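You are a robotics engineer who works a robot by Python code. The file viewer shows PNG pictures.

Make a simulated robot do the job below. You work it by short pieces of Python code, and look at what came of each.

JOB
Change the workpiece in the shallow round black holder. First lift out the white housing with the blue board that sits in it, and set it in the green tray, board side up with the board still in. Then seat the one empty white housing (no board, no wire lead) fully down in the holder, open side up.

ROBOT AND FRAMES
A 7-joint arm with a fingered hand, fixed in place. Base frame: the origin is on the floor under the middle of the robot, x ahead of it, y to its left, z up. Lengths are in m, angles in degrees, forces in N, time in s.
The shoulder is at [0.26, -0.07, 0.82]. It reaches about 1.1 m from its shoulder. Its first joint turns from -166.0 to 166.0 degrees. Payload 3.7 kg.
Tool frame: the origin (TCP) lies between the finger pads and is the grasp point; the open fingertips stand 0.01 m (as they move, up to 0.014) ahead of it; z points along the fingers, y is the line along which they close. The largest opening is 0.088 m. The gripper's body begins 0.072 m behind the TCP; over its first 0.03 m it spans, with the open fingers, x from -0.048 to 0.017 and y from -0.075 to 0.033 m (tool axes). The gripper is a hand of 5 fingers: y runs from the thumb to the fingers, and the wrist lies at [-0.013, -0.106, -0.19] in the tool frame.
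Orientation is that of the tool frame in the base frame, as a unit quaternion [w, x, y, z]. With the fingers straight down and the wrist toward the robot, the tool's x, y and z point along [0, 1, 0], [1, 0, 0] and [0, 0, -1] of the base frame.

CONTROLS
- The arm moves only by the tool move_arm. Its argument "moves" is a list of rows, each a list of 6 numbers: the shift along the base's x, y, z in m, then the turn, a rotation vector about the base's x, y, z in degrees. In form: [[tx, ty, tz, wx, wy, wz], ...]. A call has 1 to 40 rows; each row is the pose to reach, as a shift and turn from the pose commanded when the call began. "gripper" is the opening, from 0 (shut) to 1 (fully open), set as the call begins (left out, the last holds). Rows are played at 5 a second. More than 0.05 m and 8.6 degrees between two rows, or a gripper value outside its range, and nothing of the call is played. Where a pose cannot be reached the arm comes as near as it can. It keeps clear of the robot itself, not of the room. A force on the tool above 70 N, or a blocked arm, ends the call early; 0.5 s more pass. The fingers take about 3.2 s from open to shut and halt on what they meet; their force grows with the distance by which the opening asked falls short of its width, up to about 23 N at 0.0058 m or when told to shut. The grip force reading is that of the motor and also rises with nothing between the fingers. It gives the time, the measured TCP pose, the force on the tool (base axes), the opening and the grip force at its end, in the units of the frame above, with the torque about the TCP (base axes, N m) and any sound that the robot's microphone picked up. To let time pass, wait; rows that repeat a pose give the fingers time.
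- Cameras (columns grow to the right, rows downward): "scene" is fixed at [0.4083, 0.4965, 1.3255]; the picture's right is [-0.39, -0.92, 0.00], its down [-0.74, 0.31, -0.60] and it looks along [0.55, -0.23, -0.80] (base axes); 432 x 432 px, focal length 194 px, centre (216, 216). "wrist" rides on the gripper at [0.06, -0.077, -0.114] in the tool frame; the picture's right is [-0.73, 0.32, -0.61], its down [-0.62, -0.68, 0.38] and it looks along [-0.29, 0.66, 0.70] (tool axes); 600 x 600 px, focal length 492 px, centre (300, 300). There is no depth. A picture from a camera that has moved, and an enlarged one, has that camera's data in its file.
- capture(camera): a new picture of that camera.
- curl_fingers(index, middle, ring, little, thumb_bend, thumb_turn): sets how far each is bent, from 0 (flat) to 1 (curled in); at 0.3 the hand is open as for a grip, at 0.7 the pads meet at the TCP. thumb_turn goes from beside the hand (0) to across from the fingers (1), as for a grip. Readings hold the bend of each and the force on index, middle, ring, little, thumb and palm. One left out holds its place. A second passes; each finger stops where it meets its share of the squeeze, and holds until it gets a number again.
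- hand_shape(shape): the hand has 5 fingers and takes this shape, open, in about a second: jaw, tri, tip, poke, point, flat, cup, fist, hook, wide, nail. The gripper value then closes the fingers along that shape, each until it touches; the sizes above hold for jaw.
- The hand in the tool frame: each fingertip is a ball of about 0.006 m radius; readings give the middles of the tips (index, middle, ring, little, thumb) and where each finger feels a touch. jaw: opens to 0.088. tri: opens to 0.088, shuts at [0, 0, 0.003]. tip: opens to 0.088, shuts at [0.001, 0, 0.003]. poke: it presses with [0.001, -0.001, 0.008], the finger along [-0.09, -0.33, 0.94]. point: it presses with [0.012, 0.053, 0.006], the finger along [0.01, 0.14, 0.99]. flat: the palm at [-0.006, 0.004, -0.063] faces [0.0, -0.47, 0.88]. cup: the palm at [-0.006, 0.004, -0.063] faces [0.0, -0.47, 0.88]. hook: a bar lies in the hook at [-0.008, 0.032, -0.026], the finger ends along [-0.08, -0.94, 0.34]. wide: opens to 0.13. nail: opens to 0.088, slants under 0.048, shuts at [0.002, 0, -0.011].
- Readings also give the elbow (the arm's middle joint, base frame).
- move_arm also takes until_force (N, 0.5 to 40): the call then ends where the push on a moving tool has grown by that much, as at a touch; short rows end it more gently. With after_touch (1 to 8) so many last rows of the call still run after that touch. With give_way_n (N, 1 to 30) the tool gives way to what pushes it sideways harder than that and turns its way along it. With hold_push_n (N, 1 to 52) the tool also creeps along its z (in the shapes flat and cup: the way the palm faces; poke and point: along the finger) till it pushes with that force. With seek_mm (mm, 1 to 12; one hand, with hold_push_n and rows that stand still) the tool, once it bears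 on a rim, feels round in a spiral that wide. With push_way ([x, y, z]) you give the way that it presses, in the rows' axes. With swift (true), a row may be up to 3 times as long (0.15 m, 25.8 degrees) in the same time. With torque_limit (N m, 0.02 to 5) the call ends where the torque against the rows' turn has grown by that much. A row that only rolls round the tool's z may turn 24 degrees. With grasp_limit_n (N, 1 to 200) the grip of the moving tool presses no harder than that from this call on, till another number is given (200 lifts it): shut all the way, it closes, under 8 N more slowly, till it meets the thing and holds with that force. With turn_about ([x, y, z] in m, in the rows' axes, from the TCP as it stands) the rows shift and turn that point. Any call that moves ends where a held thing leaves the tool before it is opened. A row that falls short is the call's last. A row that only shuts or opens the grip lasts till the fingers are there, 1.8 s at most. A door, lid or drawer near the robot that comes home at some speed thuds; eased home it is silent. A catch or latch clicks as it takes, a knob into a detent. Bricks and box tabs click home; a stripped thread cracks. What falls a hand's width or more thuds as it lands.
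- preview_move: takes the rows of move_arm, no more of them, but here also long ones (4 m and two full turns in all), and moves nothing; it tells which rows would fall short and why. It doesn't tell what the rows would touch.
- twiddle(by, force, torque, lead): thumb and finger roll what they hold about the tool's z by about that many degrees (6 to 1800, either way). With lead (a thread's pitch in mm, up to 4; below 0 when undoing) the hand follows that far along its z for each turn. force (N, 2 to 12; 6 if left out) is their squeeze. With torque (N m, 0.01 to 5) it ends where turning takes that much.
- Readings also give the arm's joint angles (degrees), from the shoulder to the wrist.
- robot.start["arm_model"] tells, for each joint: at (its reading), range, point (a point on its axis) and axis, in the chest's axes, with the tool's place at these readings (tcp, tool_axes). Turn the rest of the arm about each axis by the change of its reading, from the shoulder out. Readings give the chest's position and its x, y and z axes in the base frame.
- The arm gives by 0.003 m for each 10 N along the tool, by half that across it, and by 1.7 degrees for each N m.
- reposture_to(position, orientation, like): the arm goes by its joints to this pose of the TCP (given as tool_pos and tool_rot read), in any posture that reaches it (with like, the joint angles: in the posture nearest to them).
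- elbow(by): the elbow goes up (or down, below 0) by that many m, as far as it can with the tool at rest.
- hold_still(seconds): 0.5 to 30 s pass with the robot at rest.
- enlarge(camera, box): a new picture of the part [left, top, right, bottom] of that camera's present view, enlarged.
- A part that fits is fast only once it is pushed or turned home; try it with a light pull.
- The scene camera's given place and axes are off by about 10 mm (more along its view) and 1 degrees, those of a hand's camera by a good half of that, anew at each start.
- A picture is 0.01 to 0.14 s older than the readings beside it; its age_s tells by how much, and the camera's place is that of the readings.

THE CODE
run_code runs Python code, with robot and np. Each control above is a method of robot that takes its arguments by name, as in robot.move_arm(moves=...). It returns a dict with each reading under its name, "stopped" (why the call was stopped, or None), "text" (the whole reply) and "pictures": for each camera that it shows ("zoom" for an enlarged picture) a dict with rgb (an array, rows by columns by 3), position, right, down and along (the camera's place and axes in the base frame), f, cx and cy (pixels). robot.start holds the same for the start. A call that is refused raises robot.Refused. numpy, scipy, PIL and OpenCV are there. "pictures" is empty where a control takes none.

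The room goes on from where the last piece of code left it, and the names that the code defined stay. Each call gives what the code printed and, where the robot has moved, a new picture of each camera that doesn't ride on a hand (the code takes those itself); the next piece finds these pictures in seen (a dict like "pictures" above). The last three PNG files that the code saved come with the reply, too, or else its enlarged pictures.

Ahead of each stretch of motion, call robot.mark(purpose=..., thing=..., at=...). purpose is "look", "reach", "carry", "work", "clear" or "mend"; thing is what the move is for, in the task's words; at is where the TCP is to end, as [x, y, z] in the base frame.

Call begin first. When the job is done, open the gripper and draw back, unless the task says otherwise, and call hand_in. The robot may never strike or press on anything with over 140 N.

Request:
begin()

```text
The code runs in /workdir/runs/start0.
clock: 0.0
tool_pos: [0.4686, 0.3362, 1.0265]
tool_rot: [0.0, 0.707, 0.707, 0.0]
contact_force: [-0.3, -0.1, -0.3]
torque: [-0.01, 0.03, -0.03]
width: 0.0879
gripper_force: 0.0
shape: jaw
bend: [0.3, 0.3, 0.3, 0.3, 0.3, 0.97]
finger forces: [0.0, 0.0, 0.0, 0.1, 0.0, 0.1]
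fingertips: [[0.0053, 0.0494, 0.0018], [-0.009, 0.0495, 0.0031], [-0.0233, 0.0497, -0.0005], [-0.0363, 0.0481, -0.0165], [-0.0002, -0.0492, 0.0009]]
joint angles: [-73.5, -5.5, 1.9, 111.2, -38.5, 68.7, 88.1]
elbow: [0.2581, -0.0708, 1.2897]
chest position: [0.2614, -0.0005, 0.8184]
chest axes: [[1.0, -0.0002, -0.0008], [0.0002, 1.0, -0.0001], [0.0008, 0.0001, 1.0]]
at 0 s; pictures: scene
```

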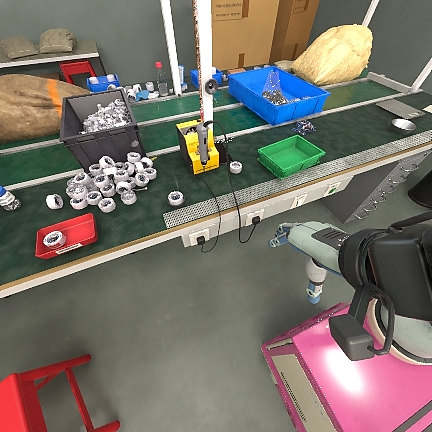

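```python
print(robot.start.keys())
print(robot.start['arm_model'])
p=robot.start['pictures']['scene']
print({k:v for k,v in p.items() if k!='rgb'})
from PIL import Image
def sv(pic,name):
    Image.fromarray(pic['rgb']).save(name)
z1=robot.enlarge(camera='scene',box=[140,130,260,250]); sv(z1['pictures']['zoom'],'z1.png')
z2=robot.enlarge(camera='scene',box=[220,100,340,220]); sv(z2['pictures']['zoom'],'z2.png')
z3=robot.enlarge(camera='scene',box=[20,130,170,280]); sv(z3['pictures']['zoom'],'z3.png')
print({k:v for k,v in z1['pictures']['zoom'].items() if k!='rgb'}, z1['pictures']['zoom']['rgb'].shape)
```

```text
dict_keys(['stopped', 'text', 'clock', 'tool_pos', 'tool_rot', 'contact_force', 'torque', 'width', 'gripper_force', 'shape', 'bend', 'finger forces', 'fingertips', 'joint angles', 'elbow', 'chest position', 'chest axes', 'pictures', 'arm_model'])
{'at': [-73.5, -5.47, 1.85, 111.21, -38.49, 68.67, 88.06], 'range': [[-164.0, 164.0], [-84.0, 118.0], [-147.0, 147.0], [2.0, 147.0], [-164.0, 164.0], [-115.0, 115.0], [-172.0, 172.0]], 'point': [[-0.0005, -0.0701, -0.1595], [-0.0006, -0.0701, 0.0005], [-0.0045, -0.0829, 0.1398], [-0.0031, -0.0724, 0.4688], [0.032, 0.0618, 0.4732], [0.1008, 0.3236, 0.3969], [0.1429, 0.3236, 0.341]], 'axis': [[0.0008, 0.0001, -1.0], [-0.9588, 0.284, -0.0007], [-0.0278, -0.0914, 0.9954], [-0.9675, 0.253, -0.0038], [0.2445, 0.931, -0.2712], [-0.7977, 0.0341, -0.602], [0.6024, -0.0001, -0.7982]], 'slides': [False, False, False, False, False, False, False], 'tcp': [0.2068, 0.3362, 0.2072], 'tool_axes': [[0.0003, 1.0, 0.0001], [1.0, -0.0003, 0.0007], [0.0007, 0.0001, -1.0]]}
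{'position': array([0.4083, 0.4965, 1.3255]), 'right': array([-0.3896, -0.921 ,  0.    ]), 'down': array([-0.7378,  0.3122, -0.5985]), 'along': array([ 0.5512, -0.2332, -0.8012]), 'f': 193.9, 'cx': 216.0, 'cy': 216.0, 'age_s': 0.052}
{'position': array([0.4083, 0.4965, 1.3255]), 'right': array([-0.3896, -0.921 ,  0.    ]), 'down': array([-0.7378,  0.3122, -0.5985]), 'along': array([ 0.5512, -0.2332, -0.8012]), 'f': 698.0, 'cx': 273.6, 'cy': 309.6, 'age_s': 0.052} (432, 432, 3)
at 0 s; pictures: z1.png, z2.png, z3.png
```

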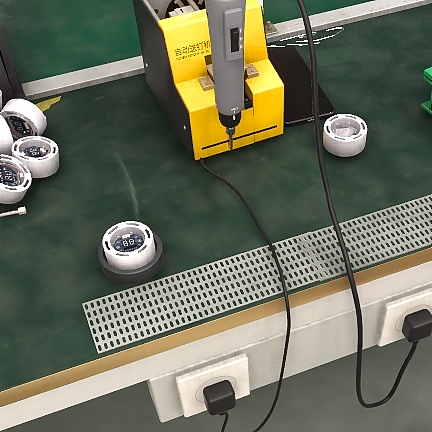

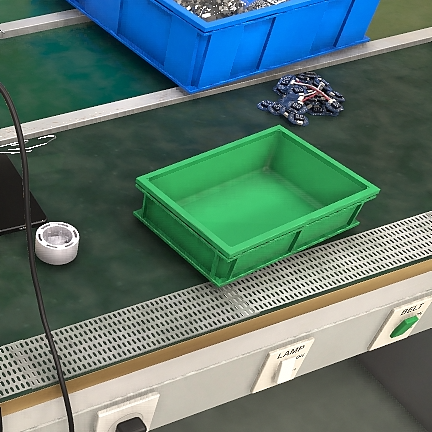

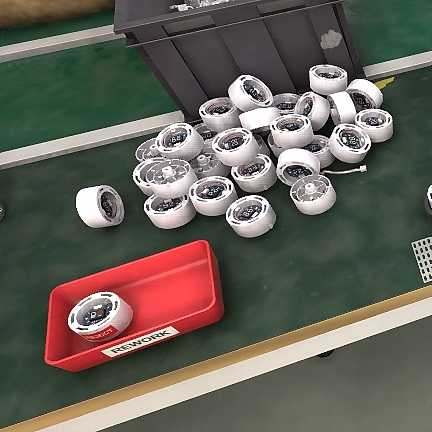

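```python
z1=robot.enlarge(camera='scene',box=[156,180,196,220]); sv(z1['pictures']['zoom'],'z1.png')
z2=robot.enlarge(camera='scene',box=[216,148,256,188]); sv(z2['pictures']['zoom'],'z2.png')
w=robot.capture(camera='wrist'); sv(w['pictures']['wrist'],'w.png')
print({k:v for k,v in w['pictures']['wrist'].items() if k!='rgb'})
```

```text
{'position': array([0.3913, 0.3967, 1.1377]), 'right': array([ 0.3225, -0.7258,  0.6075]), 'down': array([-0.6817, -0.6235, -0.3829]), 'along': array([ 0.6568, -0.2906, -0.6958]), 'f': 491.5, 'cx': 300.0, 'cy': 300.0, 'age_s': 0.045}
at 0 s; pictures: z1.png, z2.png, w.png
```

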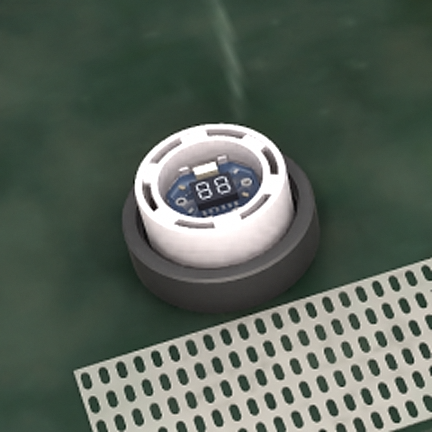

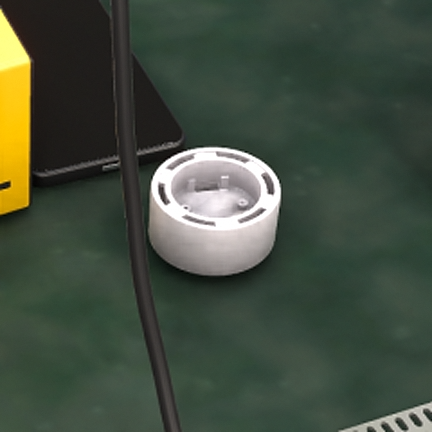

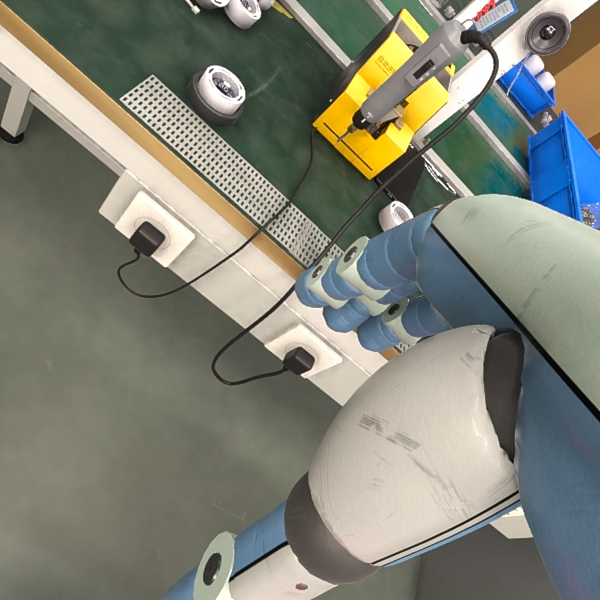

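```python
S0=robot.capture(camera='scene')['pictures']['scene']; W0=w['pictures']['wrist']
sH=z1['pictures']['zoom']; sE=z2['pictures']['zoom']
wH=robot.enlarge(camera='wrist',box=[168,48,268,148])['pictures']['zoom']; sv(wH,'z1.png')
wE=robot.enlarge(camera='wrist',box=[345,165,445,265])['pictures']['zoom']; sv(wE,'z2.png')
wB=robot.enlarge(camera='wrist',box=[90,0,450,360])['pictures']['zoom']; sv(wB,'z3.png')
def ray(p,u,v):
    d=np.array(p['along'])+np.array(p['right'])*(u-p['cx'])/p['f']+np.array(p['down'])*(v-p['cy'])/p['f']
    return np.array(p['position']),d/np.linalg.norm(d)
def tri(*obs):
    A=np.zeros((3,3));b=np.zeros(3);R=[]
    for p,u,v in obs:
        o,d=ray(p,u,v);M=np.eye(3)-np.outer(d,d);A+=M;b+=M@o;R.append((o,M))
    x=np.linalg.solve(A,b)
    return x,[np.linalg.norm(M@(x-o)) for o,M in R]
def onz(p,u,v,z):
    o,d=ray(p,u,v);return o+d*(z-o[2])/d[2]
def proj(p,X):
    d=np.array(X)-np.array(p['position']);a=d@np.array(p['along'])
    return np.stack([p['cx']+p['f']*(d@np.array(p['right']))/a,p['cy']+p['f']*(d@np.array(p['down']))/a],-1)
np.set_printoptions(precision=4,suppress=True)
```

```text
at 0 s; pictures: z1.png, z2.png, z3.png
```

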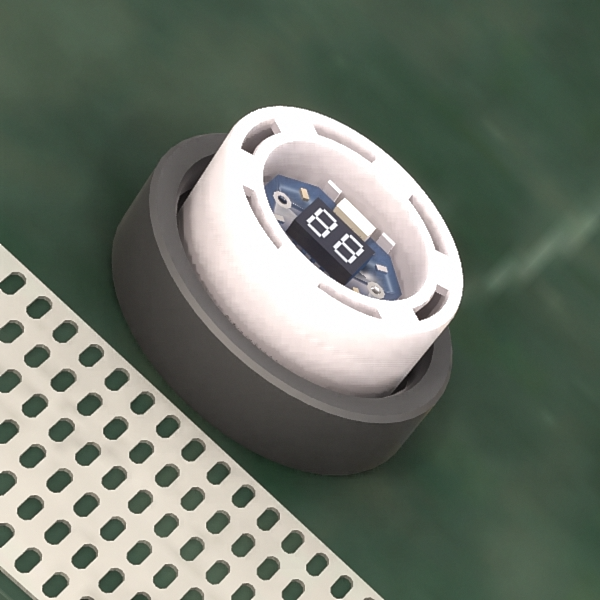

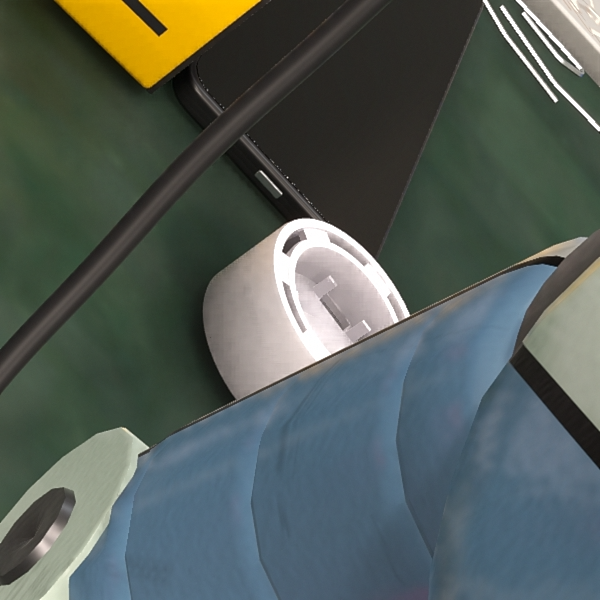

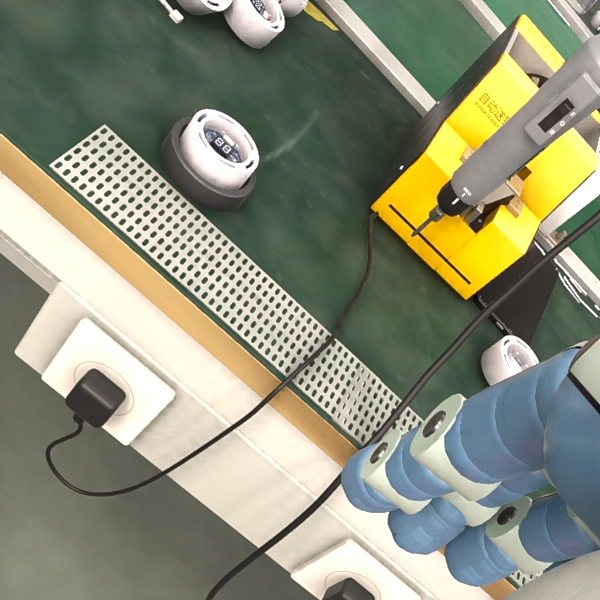

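```python
sA=robot.enlarge(camera='scene',box=[140,130,260,250])['pictures']['zoom']
sT=robot.enlarge(camera='scene',box=[220,100,340,220])['pictures']['zoom']
print('top',tri((sH,212,177),(wH,345,213)))
print('88',tri((sH,213,187),(wH,335,235)))
print('strip',tri((sH,74,371),(wB,105,124)))
print('strip2',tri((sA,98,353),(wB,50,165)))
print('feederL',tri((sA,196,160),(wB,371,208)))
print('feederR',tri((sA,283,134),(wB,467,299)))
print('feederR',tri((sE,29,207),(wE,148,89)))
print('tip',tri((sA,231,150),(wB,412,236)))
print('socket',tri((sA,176,378),(wB,84,318)), tri((sA,246,354),(wB,175,394)))
print('Epost',tri((sE,191,182),(wE,327,283)),tri((sE,225,179),(wE,364,326)))
```

```text
top (array([0.9279, 0.4473, 0.776 ]), [np.float64(0.005874211538284393), np.float64(0.005874211538284412)])
88 (array([0.9312, 0.4471, 0.768 ]), [np.float64(0.005396524839963827), np.float64(0.005396524839963772)])
strip (array([0.8905, 0.5131, 0.7414]), [np.float64(0.005927430674047715), np.float64(0.005927430674048011)])
strip2 (array([0.8248, 0.5134, 0.7395]), [np.float64(0.006117430386932945), np.float64(0.00611743038693283)])
feederL (array([1.0595, 0.329 , 0.7403]), [np.float64(0.004470380897136378), np.float64(0.00447038089713658)])
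feederR (array([1.0648, 0.2078, 0.7403]), [np.float64(0.0025260131342142384), np.float64(0.002526013134214275)])
feederR (array([1.0677, 0.2065, 0.7376]), [np.float64(0.0030296641237070147), np.float64(0.0030296641237070364)])
tip (array([1.0342, 0.2904, 0.7641]), [np.float64(0.0036600939346145907), np.float64(0.003660093934614644)])
socket (array([0.8238, 0.4431, 0.6475]), [np.float64(0.006291966233185442), np.float64(0.006291966233185403)]) (array([0.8277, 0.3572, 0.6419]), [np.float64(0.005454301613036671), np.float64(0.0054543016130363916)])
Epost (array([1.0421, 0.1426, 0.7501]), [np.float64(0.0029647203175408162), np.float64(0.002964720317540875)]) (array([1.0358, 0.1295, 0.7525]), [np.float64(0.0026415361911672703), np.float64(0.002641536191167186)])
at 0 s; pictures: 012_zoom.png, 013_zoom.png
```

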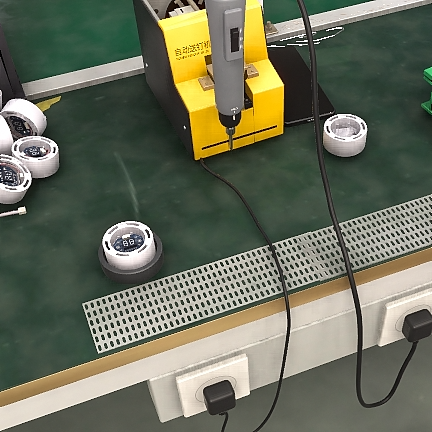

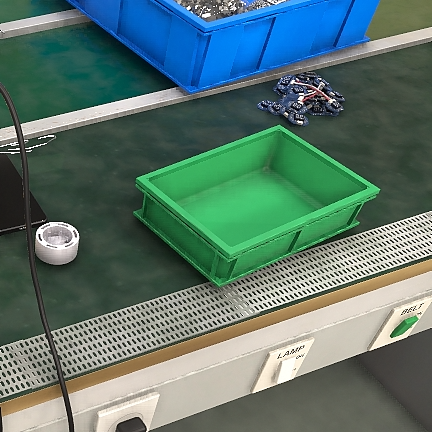

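```python
zb=0.74
for n,(u,v) in dict(l=(135,193),r=(288,163),t=(205,124),b=(215,229)).items(): print('H',n,onz(sH,u,v,0.776))
for n,(u,v) in dict(l=(150,187),r=(281,190),t=(214,147),b=(217,230),c=(215.5,188)).items(): print('E',n,onz(sE,u,v,0.772))
print('E bottom front',onz(sE,212,276,0.74))
for zz in (0.79,0.80,0.81):
  print(zz,[onz(sT,u,v,zz) for u,v in [(135,179),(278,125),(380,190),(227,254)]])
print([onz(sT,u,v,0.74) for u,v in [(134,213),(220,287),(359,224)]])
sC=robot.enlarge(camera='scene',box=[170,90,270,190])['pictures']['zoom']; sv(sC,'z1.png')
wC=robot.enlarge(camera='wrist',box=[300,0,560,260])['pictures']['zoom']; sv(wC,'z2.png')
sO=robot.enlarge(camera='scene',box=[120,0,340,220])['pictures']['zoom']; Image.fromarray(sO['rgb']).resize((864,864),Image.LANCZOS).save('z3.png')
```

```text
H l [0.936  0.4694 0.776 ]
H r [0.9288 0.4156 0.776 ]
H t [0.9589 0.4376 0.776 ]
H b [0.9087 0.4481 0.776 ]
E l [1.0231 0.1696 0.772 ]
E r [1.0005 0.121  0.772 ]
E t [1.0361 0.1339 0.772 ]
E b [0.9884 0.1563 0.772 ]
E c [1.0121 0.1451 0.772 ]
E bottom front [0.9965 0.1516 0.74  ]
0.79 [array([1.0546, 0.0145, 0.79  ]), array([ 1.0868, -0.2332,  0.79  ]), array([ 0.9134, -0.2593,  0.79  ]), array([ 0.8858, -0.0098,  0.79  ])]
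0.8 [array([1.0425, 0.0235, 0.8   ]), array([ 1.0741, -0.2196,  0.8   ]), array([ 0.904 , -0.2452,  0.8   ]), array([ 0.8769, -0.0004,  0.8   ])]
0.81 [array([1.0304, 0.0325, 0.81  ]), array([ 1.0615, -0.206 ,  0.81  ]), array([ 0.8945, -0.2311,  0.81  ]), array([0.868 , 0.0091, 0.81  ])]
[array([1.0489, 0.0095, 0.74  ]), array([ 0.8827, -0.014 ,  0.74  ]), array([ 0.9129, -0.2524,  0.74  ])]
at 0 s; pictures: z1.png, z2.png, z3.png
```

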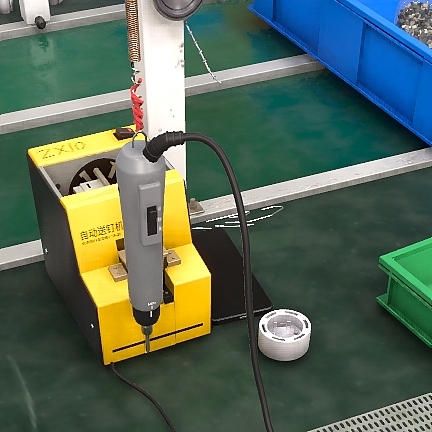

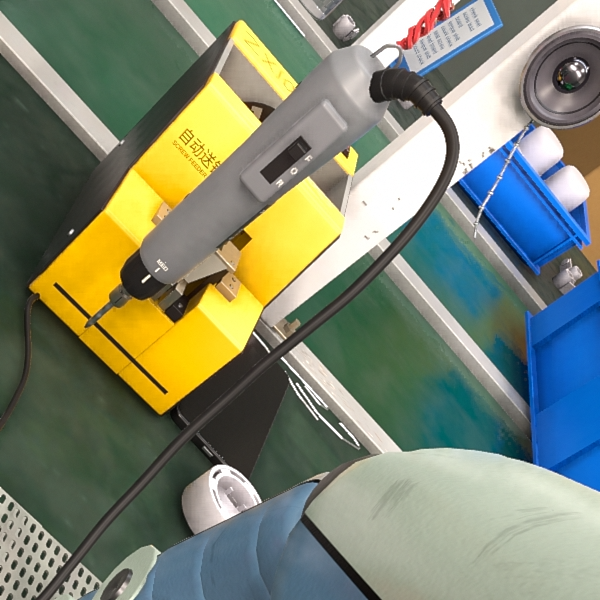

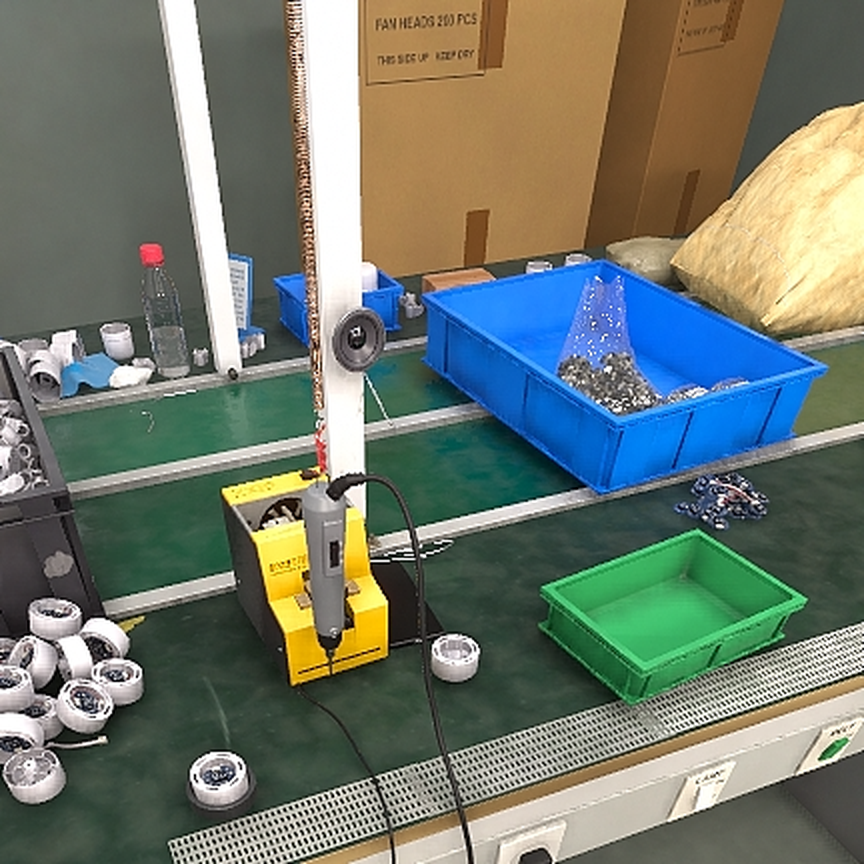

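```python
from scipy.interpolate import splprep,splev
def tofull(p,full,pts):
    pts=np.array(pts,float); k=full['f']/p['f']
    return np.c_[(pts[:,0]-p['cx'])*k+full['cx'],(pts[:,1]-p['cy'])*k+full['cy']]
cs=np.vstack([tofull(sC,S0,[(183,137),(205,138),(225,160),(238,195),(246,240),(249,300),(253,345)]),tofull(sA,S0,[(330,205),(343,255),(356,300),(360,345),(359,390),(372,406),(395,385),(415,343)])])
cw=np.vstack([tofull(wC,W0,[(435,105),(452,145),(438,195),(385,260),(300,335),(200,425),(130,495),(70,565)]),[(300,283),(265,316),(225,345),(213,368),(228,383),(260,376),(285,368)]])
def dens(c,n):
    t,u=splprep(c.T,s=0,k=2);return np.array(splev(np.linspace(0,1,n),t)).T
dw=dens(cw,600)
def signed(a,b):
    o1,d1=ray(*a);o2,d2=ray(*b);n=np.cross(d1,d2);return (o2-o1)@n/np.linalg.norm(n)
print('gap ref',signed((sH,212,177),(wH,345,213)),signed((sA,231,150),(wB,412,236)),signed((sC,183,137),(wC,435,105)),signed((sA,246,354),(wB,175,394)),signed((sA,415,343),(W0,285,368)))
print('driver top',tri((sC,183,137),(wC,435,105)),tri((sC,152,220),(wC,287,160)),tri((sC,151,311),(wC,146,279)),tri((sA,415,343),(W0,285,368)))
for c in cs:
    g=np.array([signed((S0,*c),(W0,*d)) for d in dw])
    ref=np.sign(signed((sH,212,177),(wH,345,213)))*0.0075
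    idx=np.where(np.diff(np.sign(g-ref))!=0)[0]
    print(c,[(tri((S0,*c),(W0,*dw[i]))[0],i) for i in idx])
```

```text
gap ref -0.011748423076568794 -0.007320187869229252 -0.0049418857599164805 -0.010908603226073104 -0.006179346002773128
driver top (array([0.9954, 0.2634, 0.9979]), [np.float64(0.002470942879958296), np.float64(0.0024709428799581977)]) (array([1.003 , 0.2893, 0.9296]), [np.float64(0.002823278346065417), np.float64(0.0028232783460654925)]) (array([1.0263, 0.2877, 0.8194]), [np.float64(0.00444393867413266), np.float64(0.0044439386741325585)]) (array([0.8142, 0.1228, 0.5525]), [np.float64(0.003089673001386617), np.float64(0.003089673001386524)])
[212.3655 121.7122] [(array([1.4668, 0.0754, 0.735 ]), np.int64(114))]
[217.4584 121.9437] [(array([0.9838, 0.2512, 0.9993]), np.int64(14)), (array([1.187 , 0.1632, 0.8849]), np.int64(80))]
[222.0883 127.0366] [(array([0.9336, 0.2573, 1.0085]), np.int64(22)), (array([1.039 , 0.2084, 0.9454]), np.int64(67))]
[225.0977 135.1389] [(array([0.8551, 0.284 , 1.0305]), np.int64(11)), (array([0.984 , 0.2213, 0.9461]), np.int64(84))]
[226.9497 145.5561] [(array([0.9547, 0.2266, 0.9238]), np.int64(118))]
[227.6442 159.4458] [(array([0.943 , 0.2265, 0.8728]), np.int64(172))]
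[228.5702 169.8631] [(array([0.9303, 0.2263, 0.8335]), np.int64(212))]
[231.6676 186.9428] [(array([0.8965, 0.2251, 0.7723]), np.int64(277))]
[235.2789 200.8325] [(array([0.8711, 0.2159, 0.711 ]), np.int64(333))]
[238.8902 213.3332] [(array([0.8299, 0.216 , 0.6743]), np.int64(380)), (array([ 3.3378, -1.4668, -3.1878]), np.int64(581))]
[240.0014 225.8339] [(array([0.7988, 0.2209, 0.625 ]), np.int64(428)), (array([ 1.657 , -0.3889, -0.9098]), np.int64(553))]
[239.7236 238.3346] [(array([0.7756, 0.2267, 0.5577]), np.int64(478)), (array([0.9935, 0.0658, 0.1035]), np.int64(520))]
[243.3349 242.7793] [(array([0.713 , 0.2514, 0.6383]), np.int64(485)), (array([0.8078, 0.1747, 0.4253]), np.int64(516))]
[249.7242 236.9456] [(array([0.6492, 0.2842, 0.8052]), np.int64(436)), (array([0.8296, 0.1238, 0.4177]), np.int64(548))]
[255.28   225.2783] [(array([0.6134, 0.3093, 0.9333]), np.int64(344)), (array([0.8177, 0.1203, 0.5449]), np.int64(597))]
at 0 s; pictures: none, as the robot has not moved
```

```python
from scipy.spatial.transform import Rotation as Rot
from scipy.interpolate import CubicSpline, PchipInterpolator
R0=Rot.from_matrix(np.array([[0,1,0],[1,0,0],[0,0,-1.]]).T)
def qrot(q): return Rot.from_quat([q[1],q[2],q[3],q[0]])
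cmd=dict(p=np.array(robot.start['tool_pos'],float),yaw=0.0)
def path(wps,step=0.04,ystep=6,nmin=3):
    P=np.array([list(cmd['p'])+[cmd['yaw']]]+[list(w) for w in wps],float)
    d=np.maximum(np.linalg.norm(np.diff(P[:,:3],axis=0),axis=1),1e-5); s=np.r_[0,np.cumsum(d)]
    f=PchipInterpolator(s,P,axis=0)
    ss=np.linspace(0,s[-1],1000);Q=f(ss);L=np.r_[0,np.cumsum(np.linalg.norm(np.diff(Q[:,:3],axis=0),axis=1))]
    for n in range(nmin,41):
        t=(np.arange(n)+.5)/n; r=min(0.5,4.0/n)
        v=np.sin(np.pi/2*np.clip(np.minimum(t,1-t)/r,0,1)); c=np.cumsum(v)/v.sum()
        X=f(np.interp(c*L[-1],L,ss)); D=np.diff(np.vstack([P[0],X]),axis=0)
        if np.linalg.norm(D[:,:3],axis=1).max()<=step and np.abs(D[:,3]).max()<=ystep: break
    X[-1]=P[-1]
    rows=[[*map(float,x[:3]-P[0,:3]),0.,0.,float(x[3]-P[0,3])] for x in X]
    return rows,X
def go(wps,step=0.04,nmin=3,**k):
    rows,X=path(wps,step,nmin=nmin)
    r=robot.move_arm(moves=rows,**k)
    if r['stopped']: cmd['p']=np.array(r['tool_pos'],float); print('STOPPED',r['stopped'])
    else: cmd['p']=X[-1,:3].copy()
    cmd['yaw']=X[-1,3]
    print(r['text']); return r
rows,X=path([(0.80,0.42,0.94,19),(0.922,0.446,0.855,25)])
print(X); print(robot.preview_move(moves=rows)['text'])
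p0=cmd['p']
allw=[(0.922,0.446,0.855,25),(0.93,0.447,0.775,25),(0.92,0.447,0.86,25),(0.80,0.225,0.88,15),(0.97,-0.11,0.87,5),(0.97,-0.11,0.775,5),(0.97,-0.11,0.87,5),(1.012,0.145,0.85,25),(1.012,0.145,0.77,25)]
print(robot.preview_move(moves=[[*(np.array(a[:3])-p0),0,0,a[3]] for a in allw])['text'])
```

```text
[[ 0.4759  0.3382  1.0263  0.4478]
 [ 0.4965  0.3438  1.0252  1.7155]
 [ 0.5273  0.3521  1.0222  3.5894]
 [ 0.5635  0.3617  1.0167  5.7579]
 [ 0.6001  0.3713  1.0091  7.9163]
 [ 0.6363  0.3806  0.9997 10.0174]
 [ 0.6722  0.3896  0.9888 12.0595]
 [ 0.7077  0.3983  0.9765 14.0426]
 [ 0.7429  0.4067  0.9632 15.9685]
 [ 0.7779  0.4149  0.9492 17.8402]
 [ 0.8126  0.4228  0.9343 19.6524]
 [ 0.8453  0.4301  0.9153 21.3148]
 [ 0.8756  0.4365  0.8934 22.8019]
 [ 0.9002  0.4416  0.8735 23.9803]
 [ 0.9163  0.4449  0.8598 24.738 ]
 [ 0.922   0.446   0.855  25.    ]]
every row is in reach
fingertips at the last pose, as now bent (base frame): [[0.963, 0.471, 0.853], [0.97, 0.459, 0.852], [0.976, 0.446, 0.855], [0.98, 0.434, 0.871], [0.876, 0.425, 0.854]]
every row is in reach
fingertips at the last pose, as now bent (base frame): [[1.053, 0.17, 0.768], [1.06, 0.158, 0.767], [1.066, 0.145, 0.77], [1.07, 0.133, 0.786], [0.966, 0.124, 0.769]]
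at 0 s; pictures: scene
```

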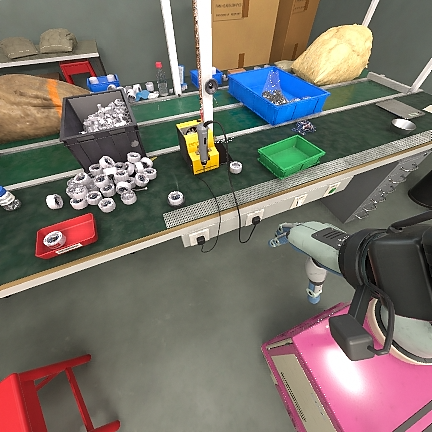

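```python
def Z(cam,box): return robot.enlarge(camera=cam,box=list(box))['pictures']['zoom']
a=Z('scene',[34,182,74,222]);b=Z('scene',[106,172,156,222]);c=Z('scene',[60,160,120,220]);d=Z('scene',[100,140,160,200])
sT2=Z('scene',[252,115,332,195])
wS=Z('wrist',[110,60,260,210]); wS2=Z('wrist',[210,140,360,290]); sS=Z('scene',[155,175,225,245]); sS2=Z('scene',[205,160,275,230])
Image.fromarray(np.vstack([np.hstack([a['rgb'],b['rgb']]),np.hstack([c['rgb'],d['rgb']])])).save('z1.png')
Image.fromarray(sT2['rgb']).resize((864,864),Image.LANCZOS).save('z2.png')
```

```text
at 0 s; pictures: z1.png, z2.png
```

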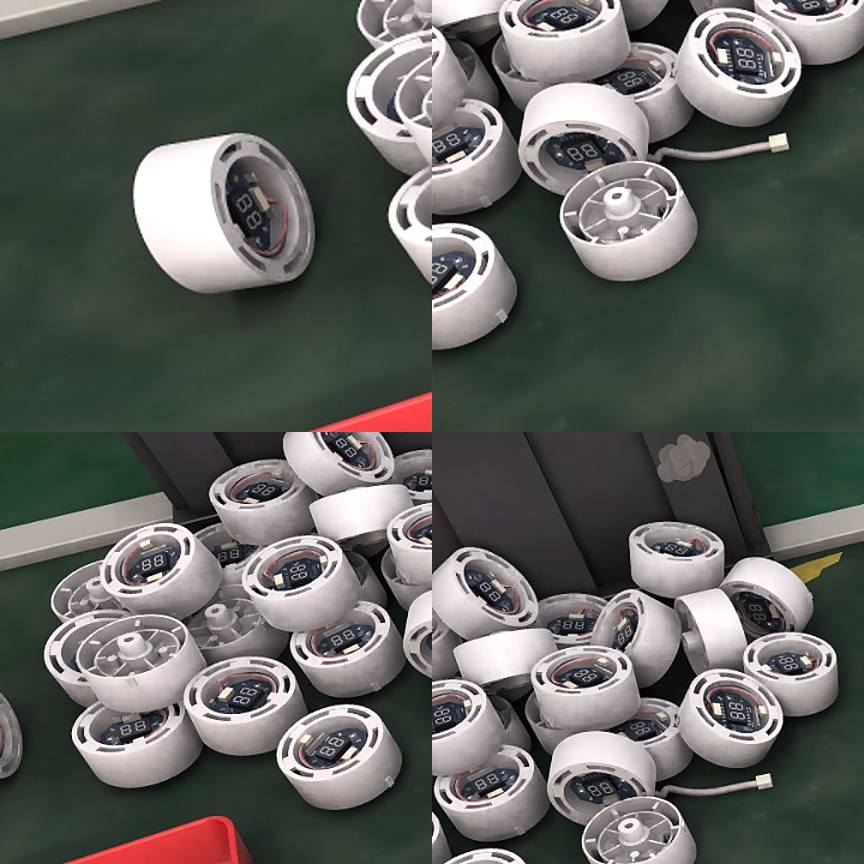

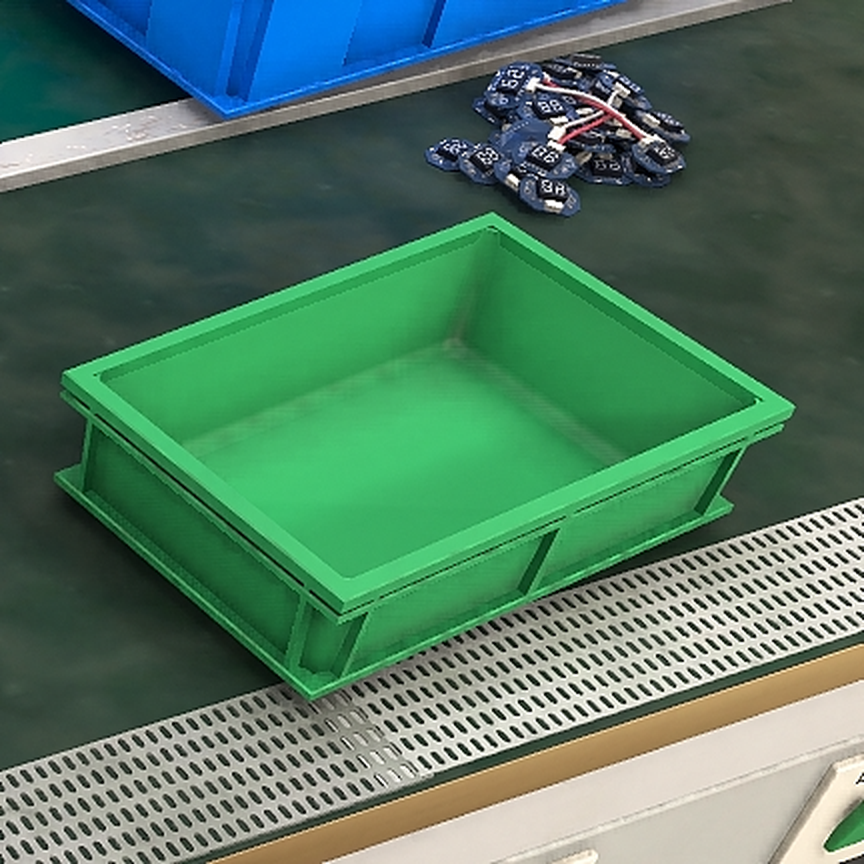

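```python
robot.mark(purpose='reach',thing='white housing with the blue board',at=[0.922,0.446,0.855])
r=robot.hand_shape(shape='tri'); print(r['text'])
r=go([(0.80,0.42,0.94,19),(0.922,0.446,0.855,25)],step=0.045)
r1=robot.capture(camera='wrist'); W1=r1['pictures']['wrist']; sv(W1,'w.png'); print(r1['text'])
```

```text
clock: 0.9
tool_pos: [0.4678, 0.3367, 1.0258]
tool_rot: [-0.001, 0.707, 0.707, 0.0]
contact_force: [-0.6, -1.0, -0.2]
torque: [0.0, 0.01, 0.03]
width: 0.0864
gripper_force: 0.0
shape: tri
bend: [0.31, 0.3, 0.92, 0.93, 0.3, 0.97]
finger forces: [0.0, 0.1, 0.0, 0.1, 0.0, 0.0]
fingertips: [[0.0069, 0.0485, 0.0018], [-0.0067, 0.0499, 0.0027], [-0.0206, -0.0063, -0.0423], [-0.0316, -0.007, -0.0471], [-0.0002, -0.0492, 0.0009]]
joint angles: [-73.5, -5.4, 1.9, 111.1, -38.4, 68.7, 88.0]
elbow: [0.2581, -0.0708, 1.2897]
chest position: [0.2614, -0.0004, 0.8184]
chest axes: [[1.0, 0.0, -0.0008], [0.0, 1.0, -0.0001], [0.0008, 0.0001, 1.0]]
clock: 5.2
tool_pos: [0.9208, 0.4468, 0.8537]
tool_rot: [-0.001, 0.539, 0.843, 0.0]
contact_force: [-1.1, 0.3, -0.2]
torque: [-0.01, -0.01, -0.04]
width: 0.0864
gripper_force: 0.1
shape: tri
bend: [0.31, 0.3, 0.95, 0.96, 0.3, 0.97]
finger forces: [0.0, 0.1, 0.0, 0.0, 0.1, 0.0]
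fingertips: [[0.0069, 0.0485, 0.0018], [-0.0067, 0.0499, 0.0027], [-0.0216, -0.0068, -0.0459], [-0.0312, -0.0068, -0.0522], [-0.0002, -0.0492, 0.0009]]
joint angles: [-38.5, 39.6, 0.6, 71.1, -15.6, 34.0, 24.2]
elbow: [0.5186, 0.1341, 1.1527]
joints allow a turn about the tool's z of: [90.0, -100.0]
chest position: [0.2618, -0.0, 0.8182]
chest axes: [[1.0, 0.0, -0.0012], [0.0, 1.0, -0.0006], [0.0012, 0.0006, 1.0]]
taken
at 5 s; pictures: scene, w.png
```

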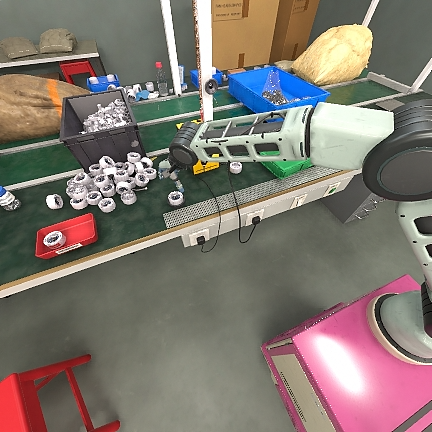

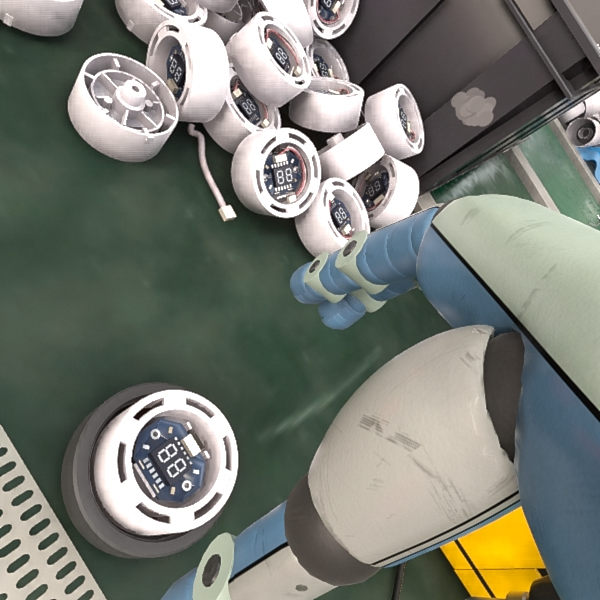

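```python
w1H=Z('wrist',[40,360,260,580]); sv(w1H,'z1.png')
s1=Z('scene',[140,140,212,212]); Image.fromarray(s1['rgb']).resize((864,864),Image.LANCZOS).save('z2.png')
w1F=Z('wrist',[270,220,390,340]); sv(w1F,'z3.png')
print({k:v for k,v in W1.items() if k!='rgb'})
print(tri((W1,172,460),(wH,335,235)),tri((W1,172,460),(sH,213,187)))
print(r1.keys())
```

```text
{'position': array([0.8253, 0.4695, 0.9677]), 'right': array([ 0.5989, -0.5245,  0.6051]), 'down': array([-0.356 , -0.8513, -0.3854]), 'along': array([ 0.7173,  0.0154, -0.6966]), 'f': 491.5, 'cx': 300.0, 'cy': 300.0, 'age_s': 0.027}
(array([0.91  , 0.4475, 0.7796]), [np.float64(0.0020929369310225057), np.float64(0.0020929369310223826)]) (array([0.8986, 0.4476, 0.8068]), [np.float64(0.0013177622400991425), np.float64(0.0013177622400992498)])
dict_keys(['stopped', 'text', 'taken', 'pictures'])
at 5 s; pictures: z1.png, z2.png, z3.png
```

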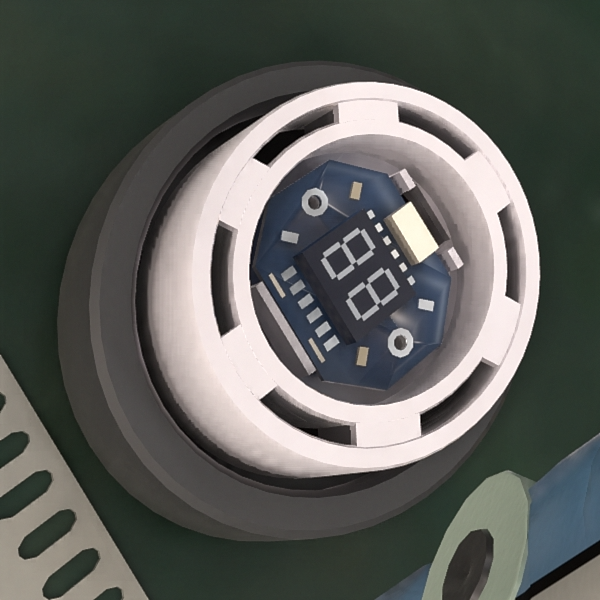

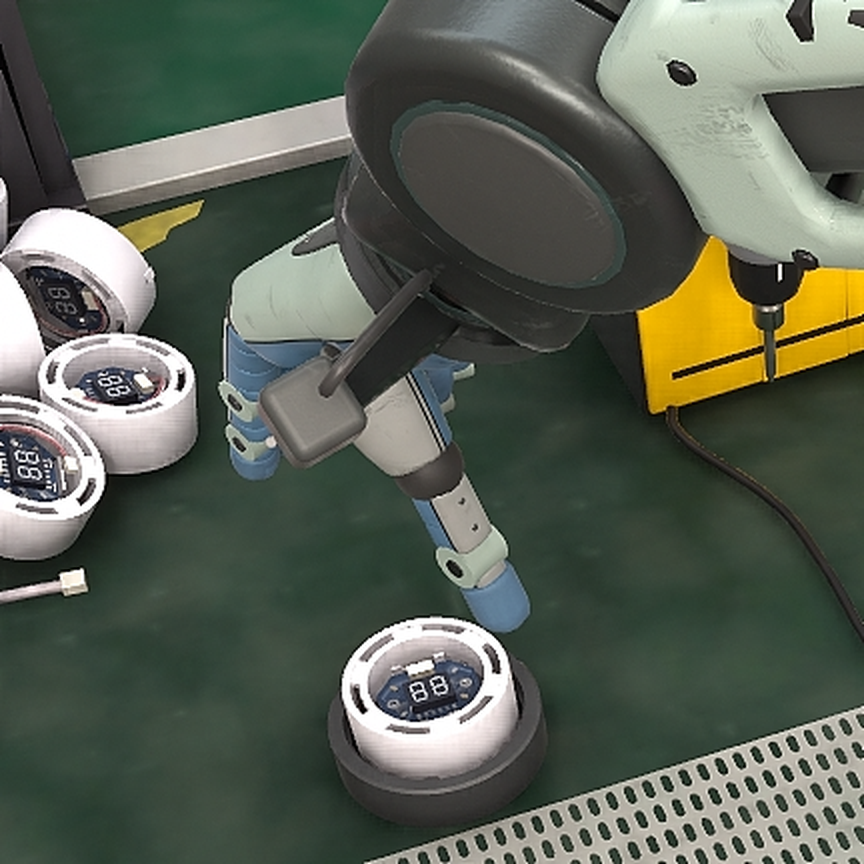

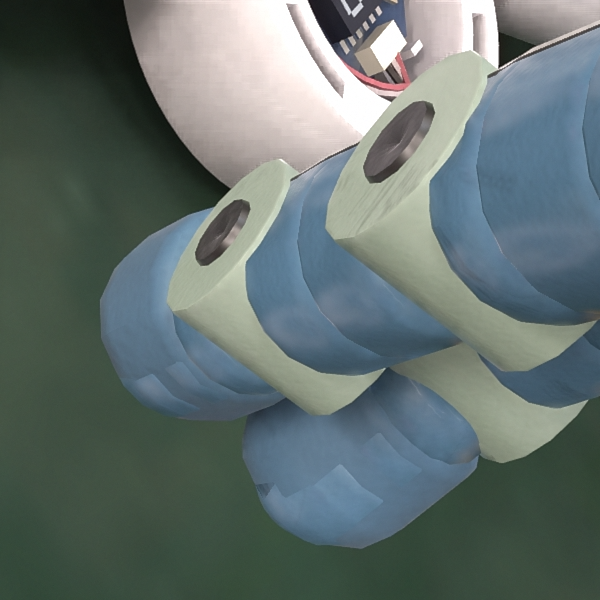

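```python
from scipy.optimize import least_squares
def isw(p): return np.linalg.norm(np.array(p['position'])-np.array(S0['position']))>1e-3
def corr(p,th):
    t=th[6:12] if isw(p) else th[0:6]
    M=np.array([p['right'],p['down'],p['along']]).T
    M2=M@Rot.from_rotvec(t[3:]).as_matrix()
    q=dict(p);q['position']=np.array(p['position'])+M@t[:3];q['right'],q['down'],q['along']=M2.T
    return q
def tipsW(r): return np.array(r['tool_pos'])+qrot(r['tool_rot']).apply(np.array(r['fingertips']))
rP1=r; T1=tipsW(r)
print(proj(w1F,T1[:2]),proj(s1,T1[[0,4]])*2, proj(W1,T1[4]), proj(s1,W1['position'])*2)
feats={
'scrL':[(wH,283,200),(w1H,315,202),(sH,181,201)],
'scrR':[(wH,376,290),(w1H,400,342),(sH,247,182)],
'88':[(wH,335,235),(w1H,360,274),(sH,213.5,187.5)],
'conn':[(wB,176,16),(W1,227,213),(s1,37,291)],
'strip':[(sH,74,371),(wB,105,124)],
'strip2':[(sA,98,353),(wB,50,165)],
'fL':[(s1,325,207),(wC,29,288)],
'fR':[(sE,29,207),(wE,148,89)],
'tip':[(s1,385,190),(wC,85,327)],
'so1':[(sA,176,378),(wB,84,318)],'so2':[(sA,246,354),(wB,175,394)],
'sw':[(sC,152,220),(wC,287,160)],'mk':[(sC,151,311),(wC,146,279)],'top':[(sC,183,137),(wC,435,105)],
'p88':[(W1,285,177),(s1,15,231.5)],'p88b':[(W1,340,213),(s1,56,192.5)],
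'hub':[(W1,136,89),(b,186,193)],
'spk':[(wC,572,73),(sO,179.5,169.5)],
'bluec':[(wC,526,311),(sO,211,147.5)],
}
bench=['strip','strip2','fL','fR']
known=[(w1F,190,325,T1[0],12),(w1F,330,460,T1[1],12),(s1,250,302.5,T1[4],2.5),(s1,127,228.5,T1[0],2.5)]
def BA(feats,known,bench):
    names=list(feats); X0=np.array([tri(*feats[n])[0] for n in names])
    sig=np.array([.007,.007,.015,.012,.012,.012,.004,.004,.007,.007,.007,.007])
    def res(x,verbose=False):
        th=x[:12];zb=x[12];X=x[13:].reshape(-1,3);R=[th/sig]
        for n,Xi in zip(names,X):
            o=[]
            for p,u,v in feats[n]:
                q=corr(p,th);dist=np.linalg.norm(Xi-q['position'])
                s=np.hypot(1.2,p['f']*(0.0005/dist+0.0005) if isw(p) else 0)
                o.append((proj(q,Xi)-[u,v])/s)
            R+=o
            if n in bench:R.append([(Xi[2]-zb)/0.0015])
            if verbose:print(n,Xi,np.round(np.concatenate(o),1))
        for p,u,v,Xk,s in known:
            R.append((proj(corr(p,th),Xk)-[u,v])/s)
            if verbose:print('known',R[-1])
        return np.concatenate(R)
    s=least_squares(res,np.r_[np.zeros(12),0.74,X0.ravel()],loss='soft_l1',f_scale=2,x_scale=0.01)
    res(s.x,True);C=np.linalg.inv(s.jac.T@s.jac);sd=np.sqrt(np.diag(C))
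    print('th',s.x[:12],'\nsd',sd[:12],'zb',s.x[12],sd[12],'sd X0',sd[13:16])
    return s.x[:12],s.x[12],dict(zip(names,s.x[13:].reshape(-1,3)))
th,zb,XX=BA(feats,known,bench)
```

```text
[[283.0151 299.2442]
 [409.6065 407.3701]] [[256.4147 466.2622]
 [493.9289 611.4066]] [231.421  568.0531] [299.679 458.315]
scrL [0.9199 0.4569 0.7788] [ 0.1 -0.3  0.2 -0.1  0.2  0.2]
scrR [0.9198 0.4331 0.7788] [ 0.2 -0.   0.2  0.2 -0.2  0.2]
88 [0.9183 0.445  0.7825] [ 0.3 -0.1  0.1  0.  -0.1  0.2]
conn [1.0423 0.5429 0.753 ] [-0.6  0.3 -0.3 -0.2  0.2 -0.7]
strip [0.8806 0.5098 0.7545] [ 0.1 -0.1 -0.2 -0. ]
strip2 [0.8144 0.5094 0.7545] [ 0.  0.  0. -0.]
fL [1.0456 0.3311 0.7544] [ 0.6 -0.3 -0.7 -0.4]
fR [1.0494 0.2125 0.7547] [ 0.4 -0.4 -1.1 -0.2]
tip [1.0187 0.2931 0.7789] [ 0.1 -0.1 -0.2 -0.1]
so1 [0.8091 0.4411 0.671 ] [-0.2  0.3  0.3 -0. ]
so2 [0.8084 0.3592 0.672 ] [-0.3  0.4  0.4  0. ]
sw [0.9928 0.29   0.938 ] [ 0. -0. -0. -0.]
mk [1.0126 0.2898 0.832 ] [-0.6  0.4  0.7  0.2]
top [0.9879 0.2635 1.0039] [-0.3  0.2  0.3  0.2]
p88 [1.0775 0.5446 0.7783] [-0.3  0.1 -0.  -0.3]
p88b [1.1112 0.5105 0.7754] [-0.7  0.   0.1 -0.6]
hub [1.0077 0.6132 0.7799] [ 0. -0.  0.  0.]
spk [1.2231 0.1726 1.0174] [-0.1 -0.1  0.3 -0.2]
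bluec [ 3.0416 -0.6799  0.4214] [ 0.8  0.5 -8.1  0.9]
known [0.7031 1.1098]
known [ 0.0674 -1.0357]
known [-1.7229 -0.0668]
known [1.0943 0.6078]
th [ 0.0087  0.0006 -0.0073 -0.0025 -0.009  -0.0063  0.0058 -0.0025  0.0043
  0.0024  0.0023  0.0034] 
sd [0.0035 0.004  0.0053 0.006  0.005  0.0053 0.0011 0.0009 0.0053 0.0032
 0.004  0.0045] zb 0.7545411750227414 0.005283701819427687 sd X0 [0.0045 0.0008 0.0046]
at 5 s; pictures: none, as the robot has not moved
```

```python
feats.pop('bluec')
th,zb,XX=BA(feats,known,bench)
def fitc(obs,x0,fixz=None,fixr=None):
    def res(x):
        z=x[2] if fixz is None else fixz; rr=x[3] if fixr is None else fixr
        R=[np.linalg.norm(onz(corr(p,th),u,v,z)[:2]-x[:2])-rr for p,pts in obs for u,v in pts]
        return np.r_[R,(x[2]-z),(x[3]-rr)]*1000
    s=least_squares(res,x0,x_scale=0.01);return s.x,np.abs(s.fun).max()
topobs=[(w1H,[(366,82),(540,265),(370,468),(197,285),(240,147),(480,128),(490,404),(245,410)]),(wH,[(278,106),(463,280),(410,333),(226,150)]),(sH,[(135,190),(288,170),(218,123),(200,235)])]
ct,e=fitc(topobs,[0.92,0.445,0.79,0.027]);print('top',ct,e)
hobs=[(w1H,[(320,61),(91,295),(300,513),(150,452),(150,143)]),(wH,[(150,197),(370,423),(452,345),(208,133),(240,355)]),(sH,[(122,222),(205,284),(318,205)])]
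ch,e=fitc(hobs,[0.92,0.445,0.77,0.035]);print('holder top',ch,e)
cb,e=fitc([(w1H,[(57,330),(265,541),(120,480),(85,220)]),(wH,[(112,255),(335,476),(190,400)]),(sH,[(215,313),(135,270),(300,270)])],[0.92,0.445,0.75,0.035]);print('holder bot',cb,e)
import cv2
def draw(p,circs,pts=(),k=1):
    im=cv2.resize(p['rgb'].copy(),None,fx=k,fy=k,interpolation=cv2.INTER_CUBIC);q=corr(p,th);a=np.linspace(0,2*np.pi,72)
    for c in circs:
        for u,v in proj(q,np.c_[c[0]+c[3]*np.cos(a),c[1]+c[3]*np.sin(a),a*0+c[2]])*k: cv2.circle(im,(int(u),int(v)),1,(255,0,0),-1)
    for X in pts:
        u,v=proj(q,X)*k; cv2.circle(im,(int(u),int(v)),3,(255,255,0),-1)
    return im
cs_=[ct,ch,[ch[0],ch[1],zb,ch[3]]]
Image.fromarray(np.hstack([draw(w1H,cs_),draw(wH,cs_)])).save('z1.png')
cE,e=fitc([(sE,[(150,187),(281,190),(214,147),(217,230)])],[1,0.15,0.78,0.027],fixr=ct[3]);print('E',cE,e)
for h in (0.026,0.028,0.03,0.032):
    c,e=fitc([(sE,[(150,187),(281,190),(214,147),(217,230)])],[1,0.15,0.78,0.027],fixz=zb+h);print(h,c,np.linalg.norm(onz(corr(sE,th),212,276,zb)[:2]-c[:2]))
```

```text
scrL [0.9215 0.4569 0.7774] [-0.  -0.3  0.1 -0.1  0.2  0.2]
scrR [0.9214 0.4331 0.7773] [ 0.  -0.   0.1  0.1 -0.1  0.1]
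88 [0.9199 0.4451 0.781 ] [ 0.1 -0.1  0.  -0.   0.   0.1]
conn [1.0411 0.5418 0.7543] [ 0.1  0.1 -0.3  0.2 -0.2 -0.3]
strip [0.8824 0.5099 0.7533] [ 0.1 -0.  -0.2 -0.1]
strip2 [0.8163 0.5097 0.7532] [ 0.3  0.  -0.1 -0.3]
fL [1.0462 0.3307 0.7534] [ 0.2 -0.2 -0.3 -0.1]
fR [1.0494 0.2121 0.7538] [-0.1 -0.2 -0.4  0.4]
tip [1.0184 0.293  0.7784] [-0.1  0.   0.1  0. ]
so1 [0.8126 0.4416 0.6674] [-0.2  0.3  0.3 -0. ]
so2 [0.8114 0.3594 0.6685] [-0.1  0.2  0.2  0. ]
sw [0.9926 0.29   0.9368] [ 0.3 -0.2 -0.3 -0.1]
mk [1.0121 0.2898 0.8314] [-0.6  0.5  0.7  0.2]
top [0.9876 0.2637 1.0025] [ 0.1 -0.1 -0.1 -0.1]
p88 [1.073  0.5427 0.7821] [-0.1  0.  -0.  -0.1]
p88b [1.1037 0.5089 0.781 ] [-0.1  0.   0.  -0.1]
hub [1.007  0.6115 0.7813] [ 0. -0.  0.  0.]
spk [1.2238 0.172  1.0156] [ 0.1  0.  -0.2  0.1]
known [0.3764 1.0389]
known [-0.0971 -1.0128]
known [-1.1412 -0.4689]
known [0.997  0.4147]
th [ 0.0025  0.004  -0.004   0.0015 -0.0026 -0.0008  0.0065 -0.0024  0.0063
  0.003   0.0002  0.0047] 
sd [0.0033 0.0041 0.0053 0.0061 0.0048 0.0054 0.001  0.0009 0.0054 0.0032
 0.004  0.0045] zb 0.7534423948908197 0.005272422097330935 sd X0 [0.0045 0.0008 0.0047]
top [0.9219 0.445  0.7841 0.0262] 0.7504859207310178
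holder top [0.9229 0.4452 0.7669 0.034 ] 2.042599124110124
holder bot [0.9216 0.4453 0.7521 0.034 ] 1.6023495641296557
E [0.9988 0.1522 0.7822 0.0262] 0.1820463567425365
0.026 [1.0018 0.1504 0.7794 0.0263] 0.02341754383948434
0.028 [0.9996 0.1517 0.7814 0.0262] 0.020898302978660806
0.03 [0.9974 0.1529 0.7834 0.0261] 0.018382465813456744
0.032 [0.9952 0.1542 0.7854 0.0261] 0.01587165099417226
at 5 s; pictures: z1.png
```

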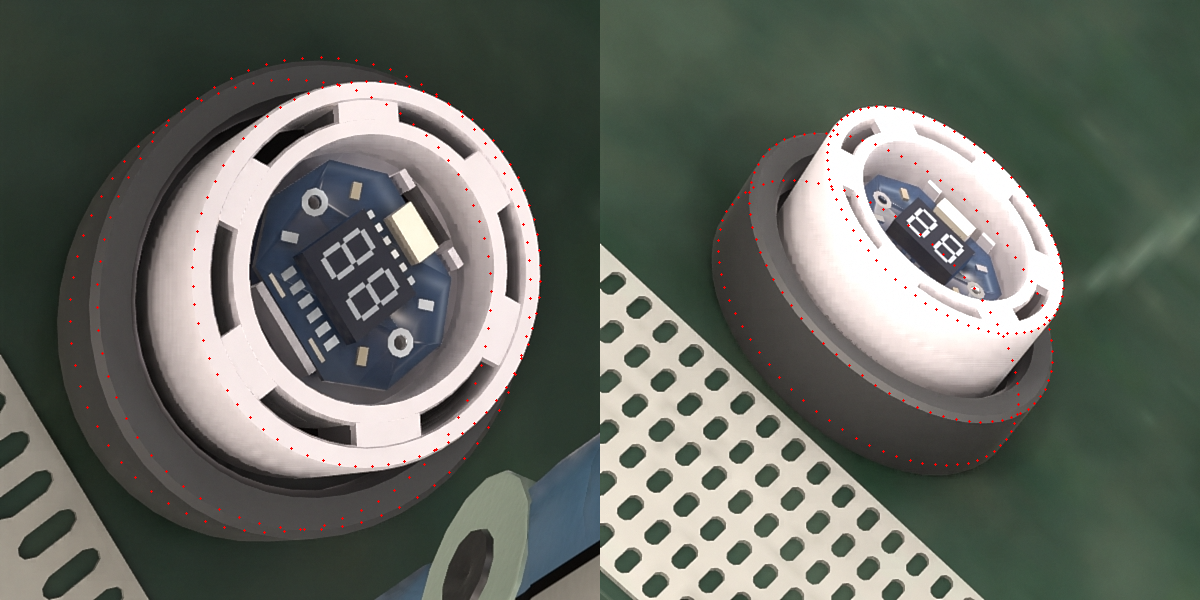

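```python
robot.mark(purpose='reach',thing='white housing with the blue board',at=[0.923,0.4445,0.812])
rP2=go([(0.923,0.4445,0.812,25)],step=0.02,gripper=0.85)
W2=robot.capture(camera='wrist')['pictures']['wrist']; T2=tipsW(rP2)
Image.fromarray(draw(W2,cs_,T2)).save('w.png')
w2H=Z('wrist',[100,290,380,570]); sv(w2H,'z1.png')
s2=Z('scene',[145,155,205,215]); Image.fromarray(draw(s2,[],T2,2)).save('z2.png')
w2F=Z('wrist',[260,235,380,355]); w2T=Z('wrist',[140,480,260,600])
```

```text
clock: 6.3
tool_pos: [0.9236, 0.4473, 0.8129]
tool_rot: [-0.001, 0.539, 0.843, 0.0]
contact_force: [0.3, 0.6, -0.4]
torque: [-0.02, 0.02, 0.0]
width: 0.0745
gripper_force: 0.1
shape: tri
bend: [0.36, 0.36, 0.95, 0.96, 0.37, 0.98]
finger forces: [0.0, 0.0, 0.0, 0.0, 0.0, 0.0]
fingertips: [[0.0065, 0.0443, 0.0033], [-0.0076, 0.0446, 0.004], [-0.0211, -0.0056, -0.0473], [-0.0312, -0.0068, -0.0522], [-0.0001, -0.0441, 0.0014]]
joint angles: [-39.0, 41.6, -0.4, 73.4, -16.2, 29.8, 25.5]
elbow: [0.5256, 0.1444, 1.139]
joints allow a turn about the tool's z of: [90.0, -100.0]
chest position: [0.2618, -0.0, 0.8182]
chest axes: [[1.0, 0.0, -0.0013], [0.0, 1.0, -0.0006], [0.0013, 0.0006, 1.0]]
at 6 s; pictures: scene, w.png, z1.png, z2.png
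```

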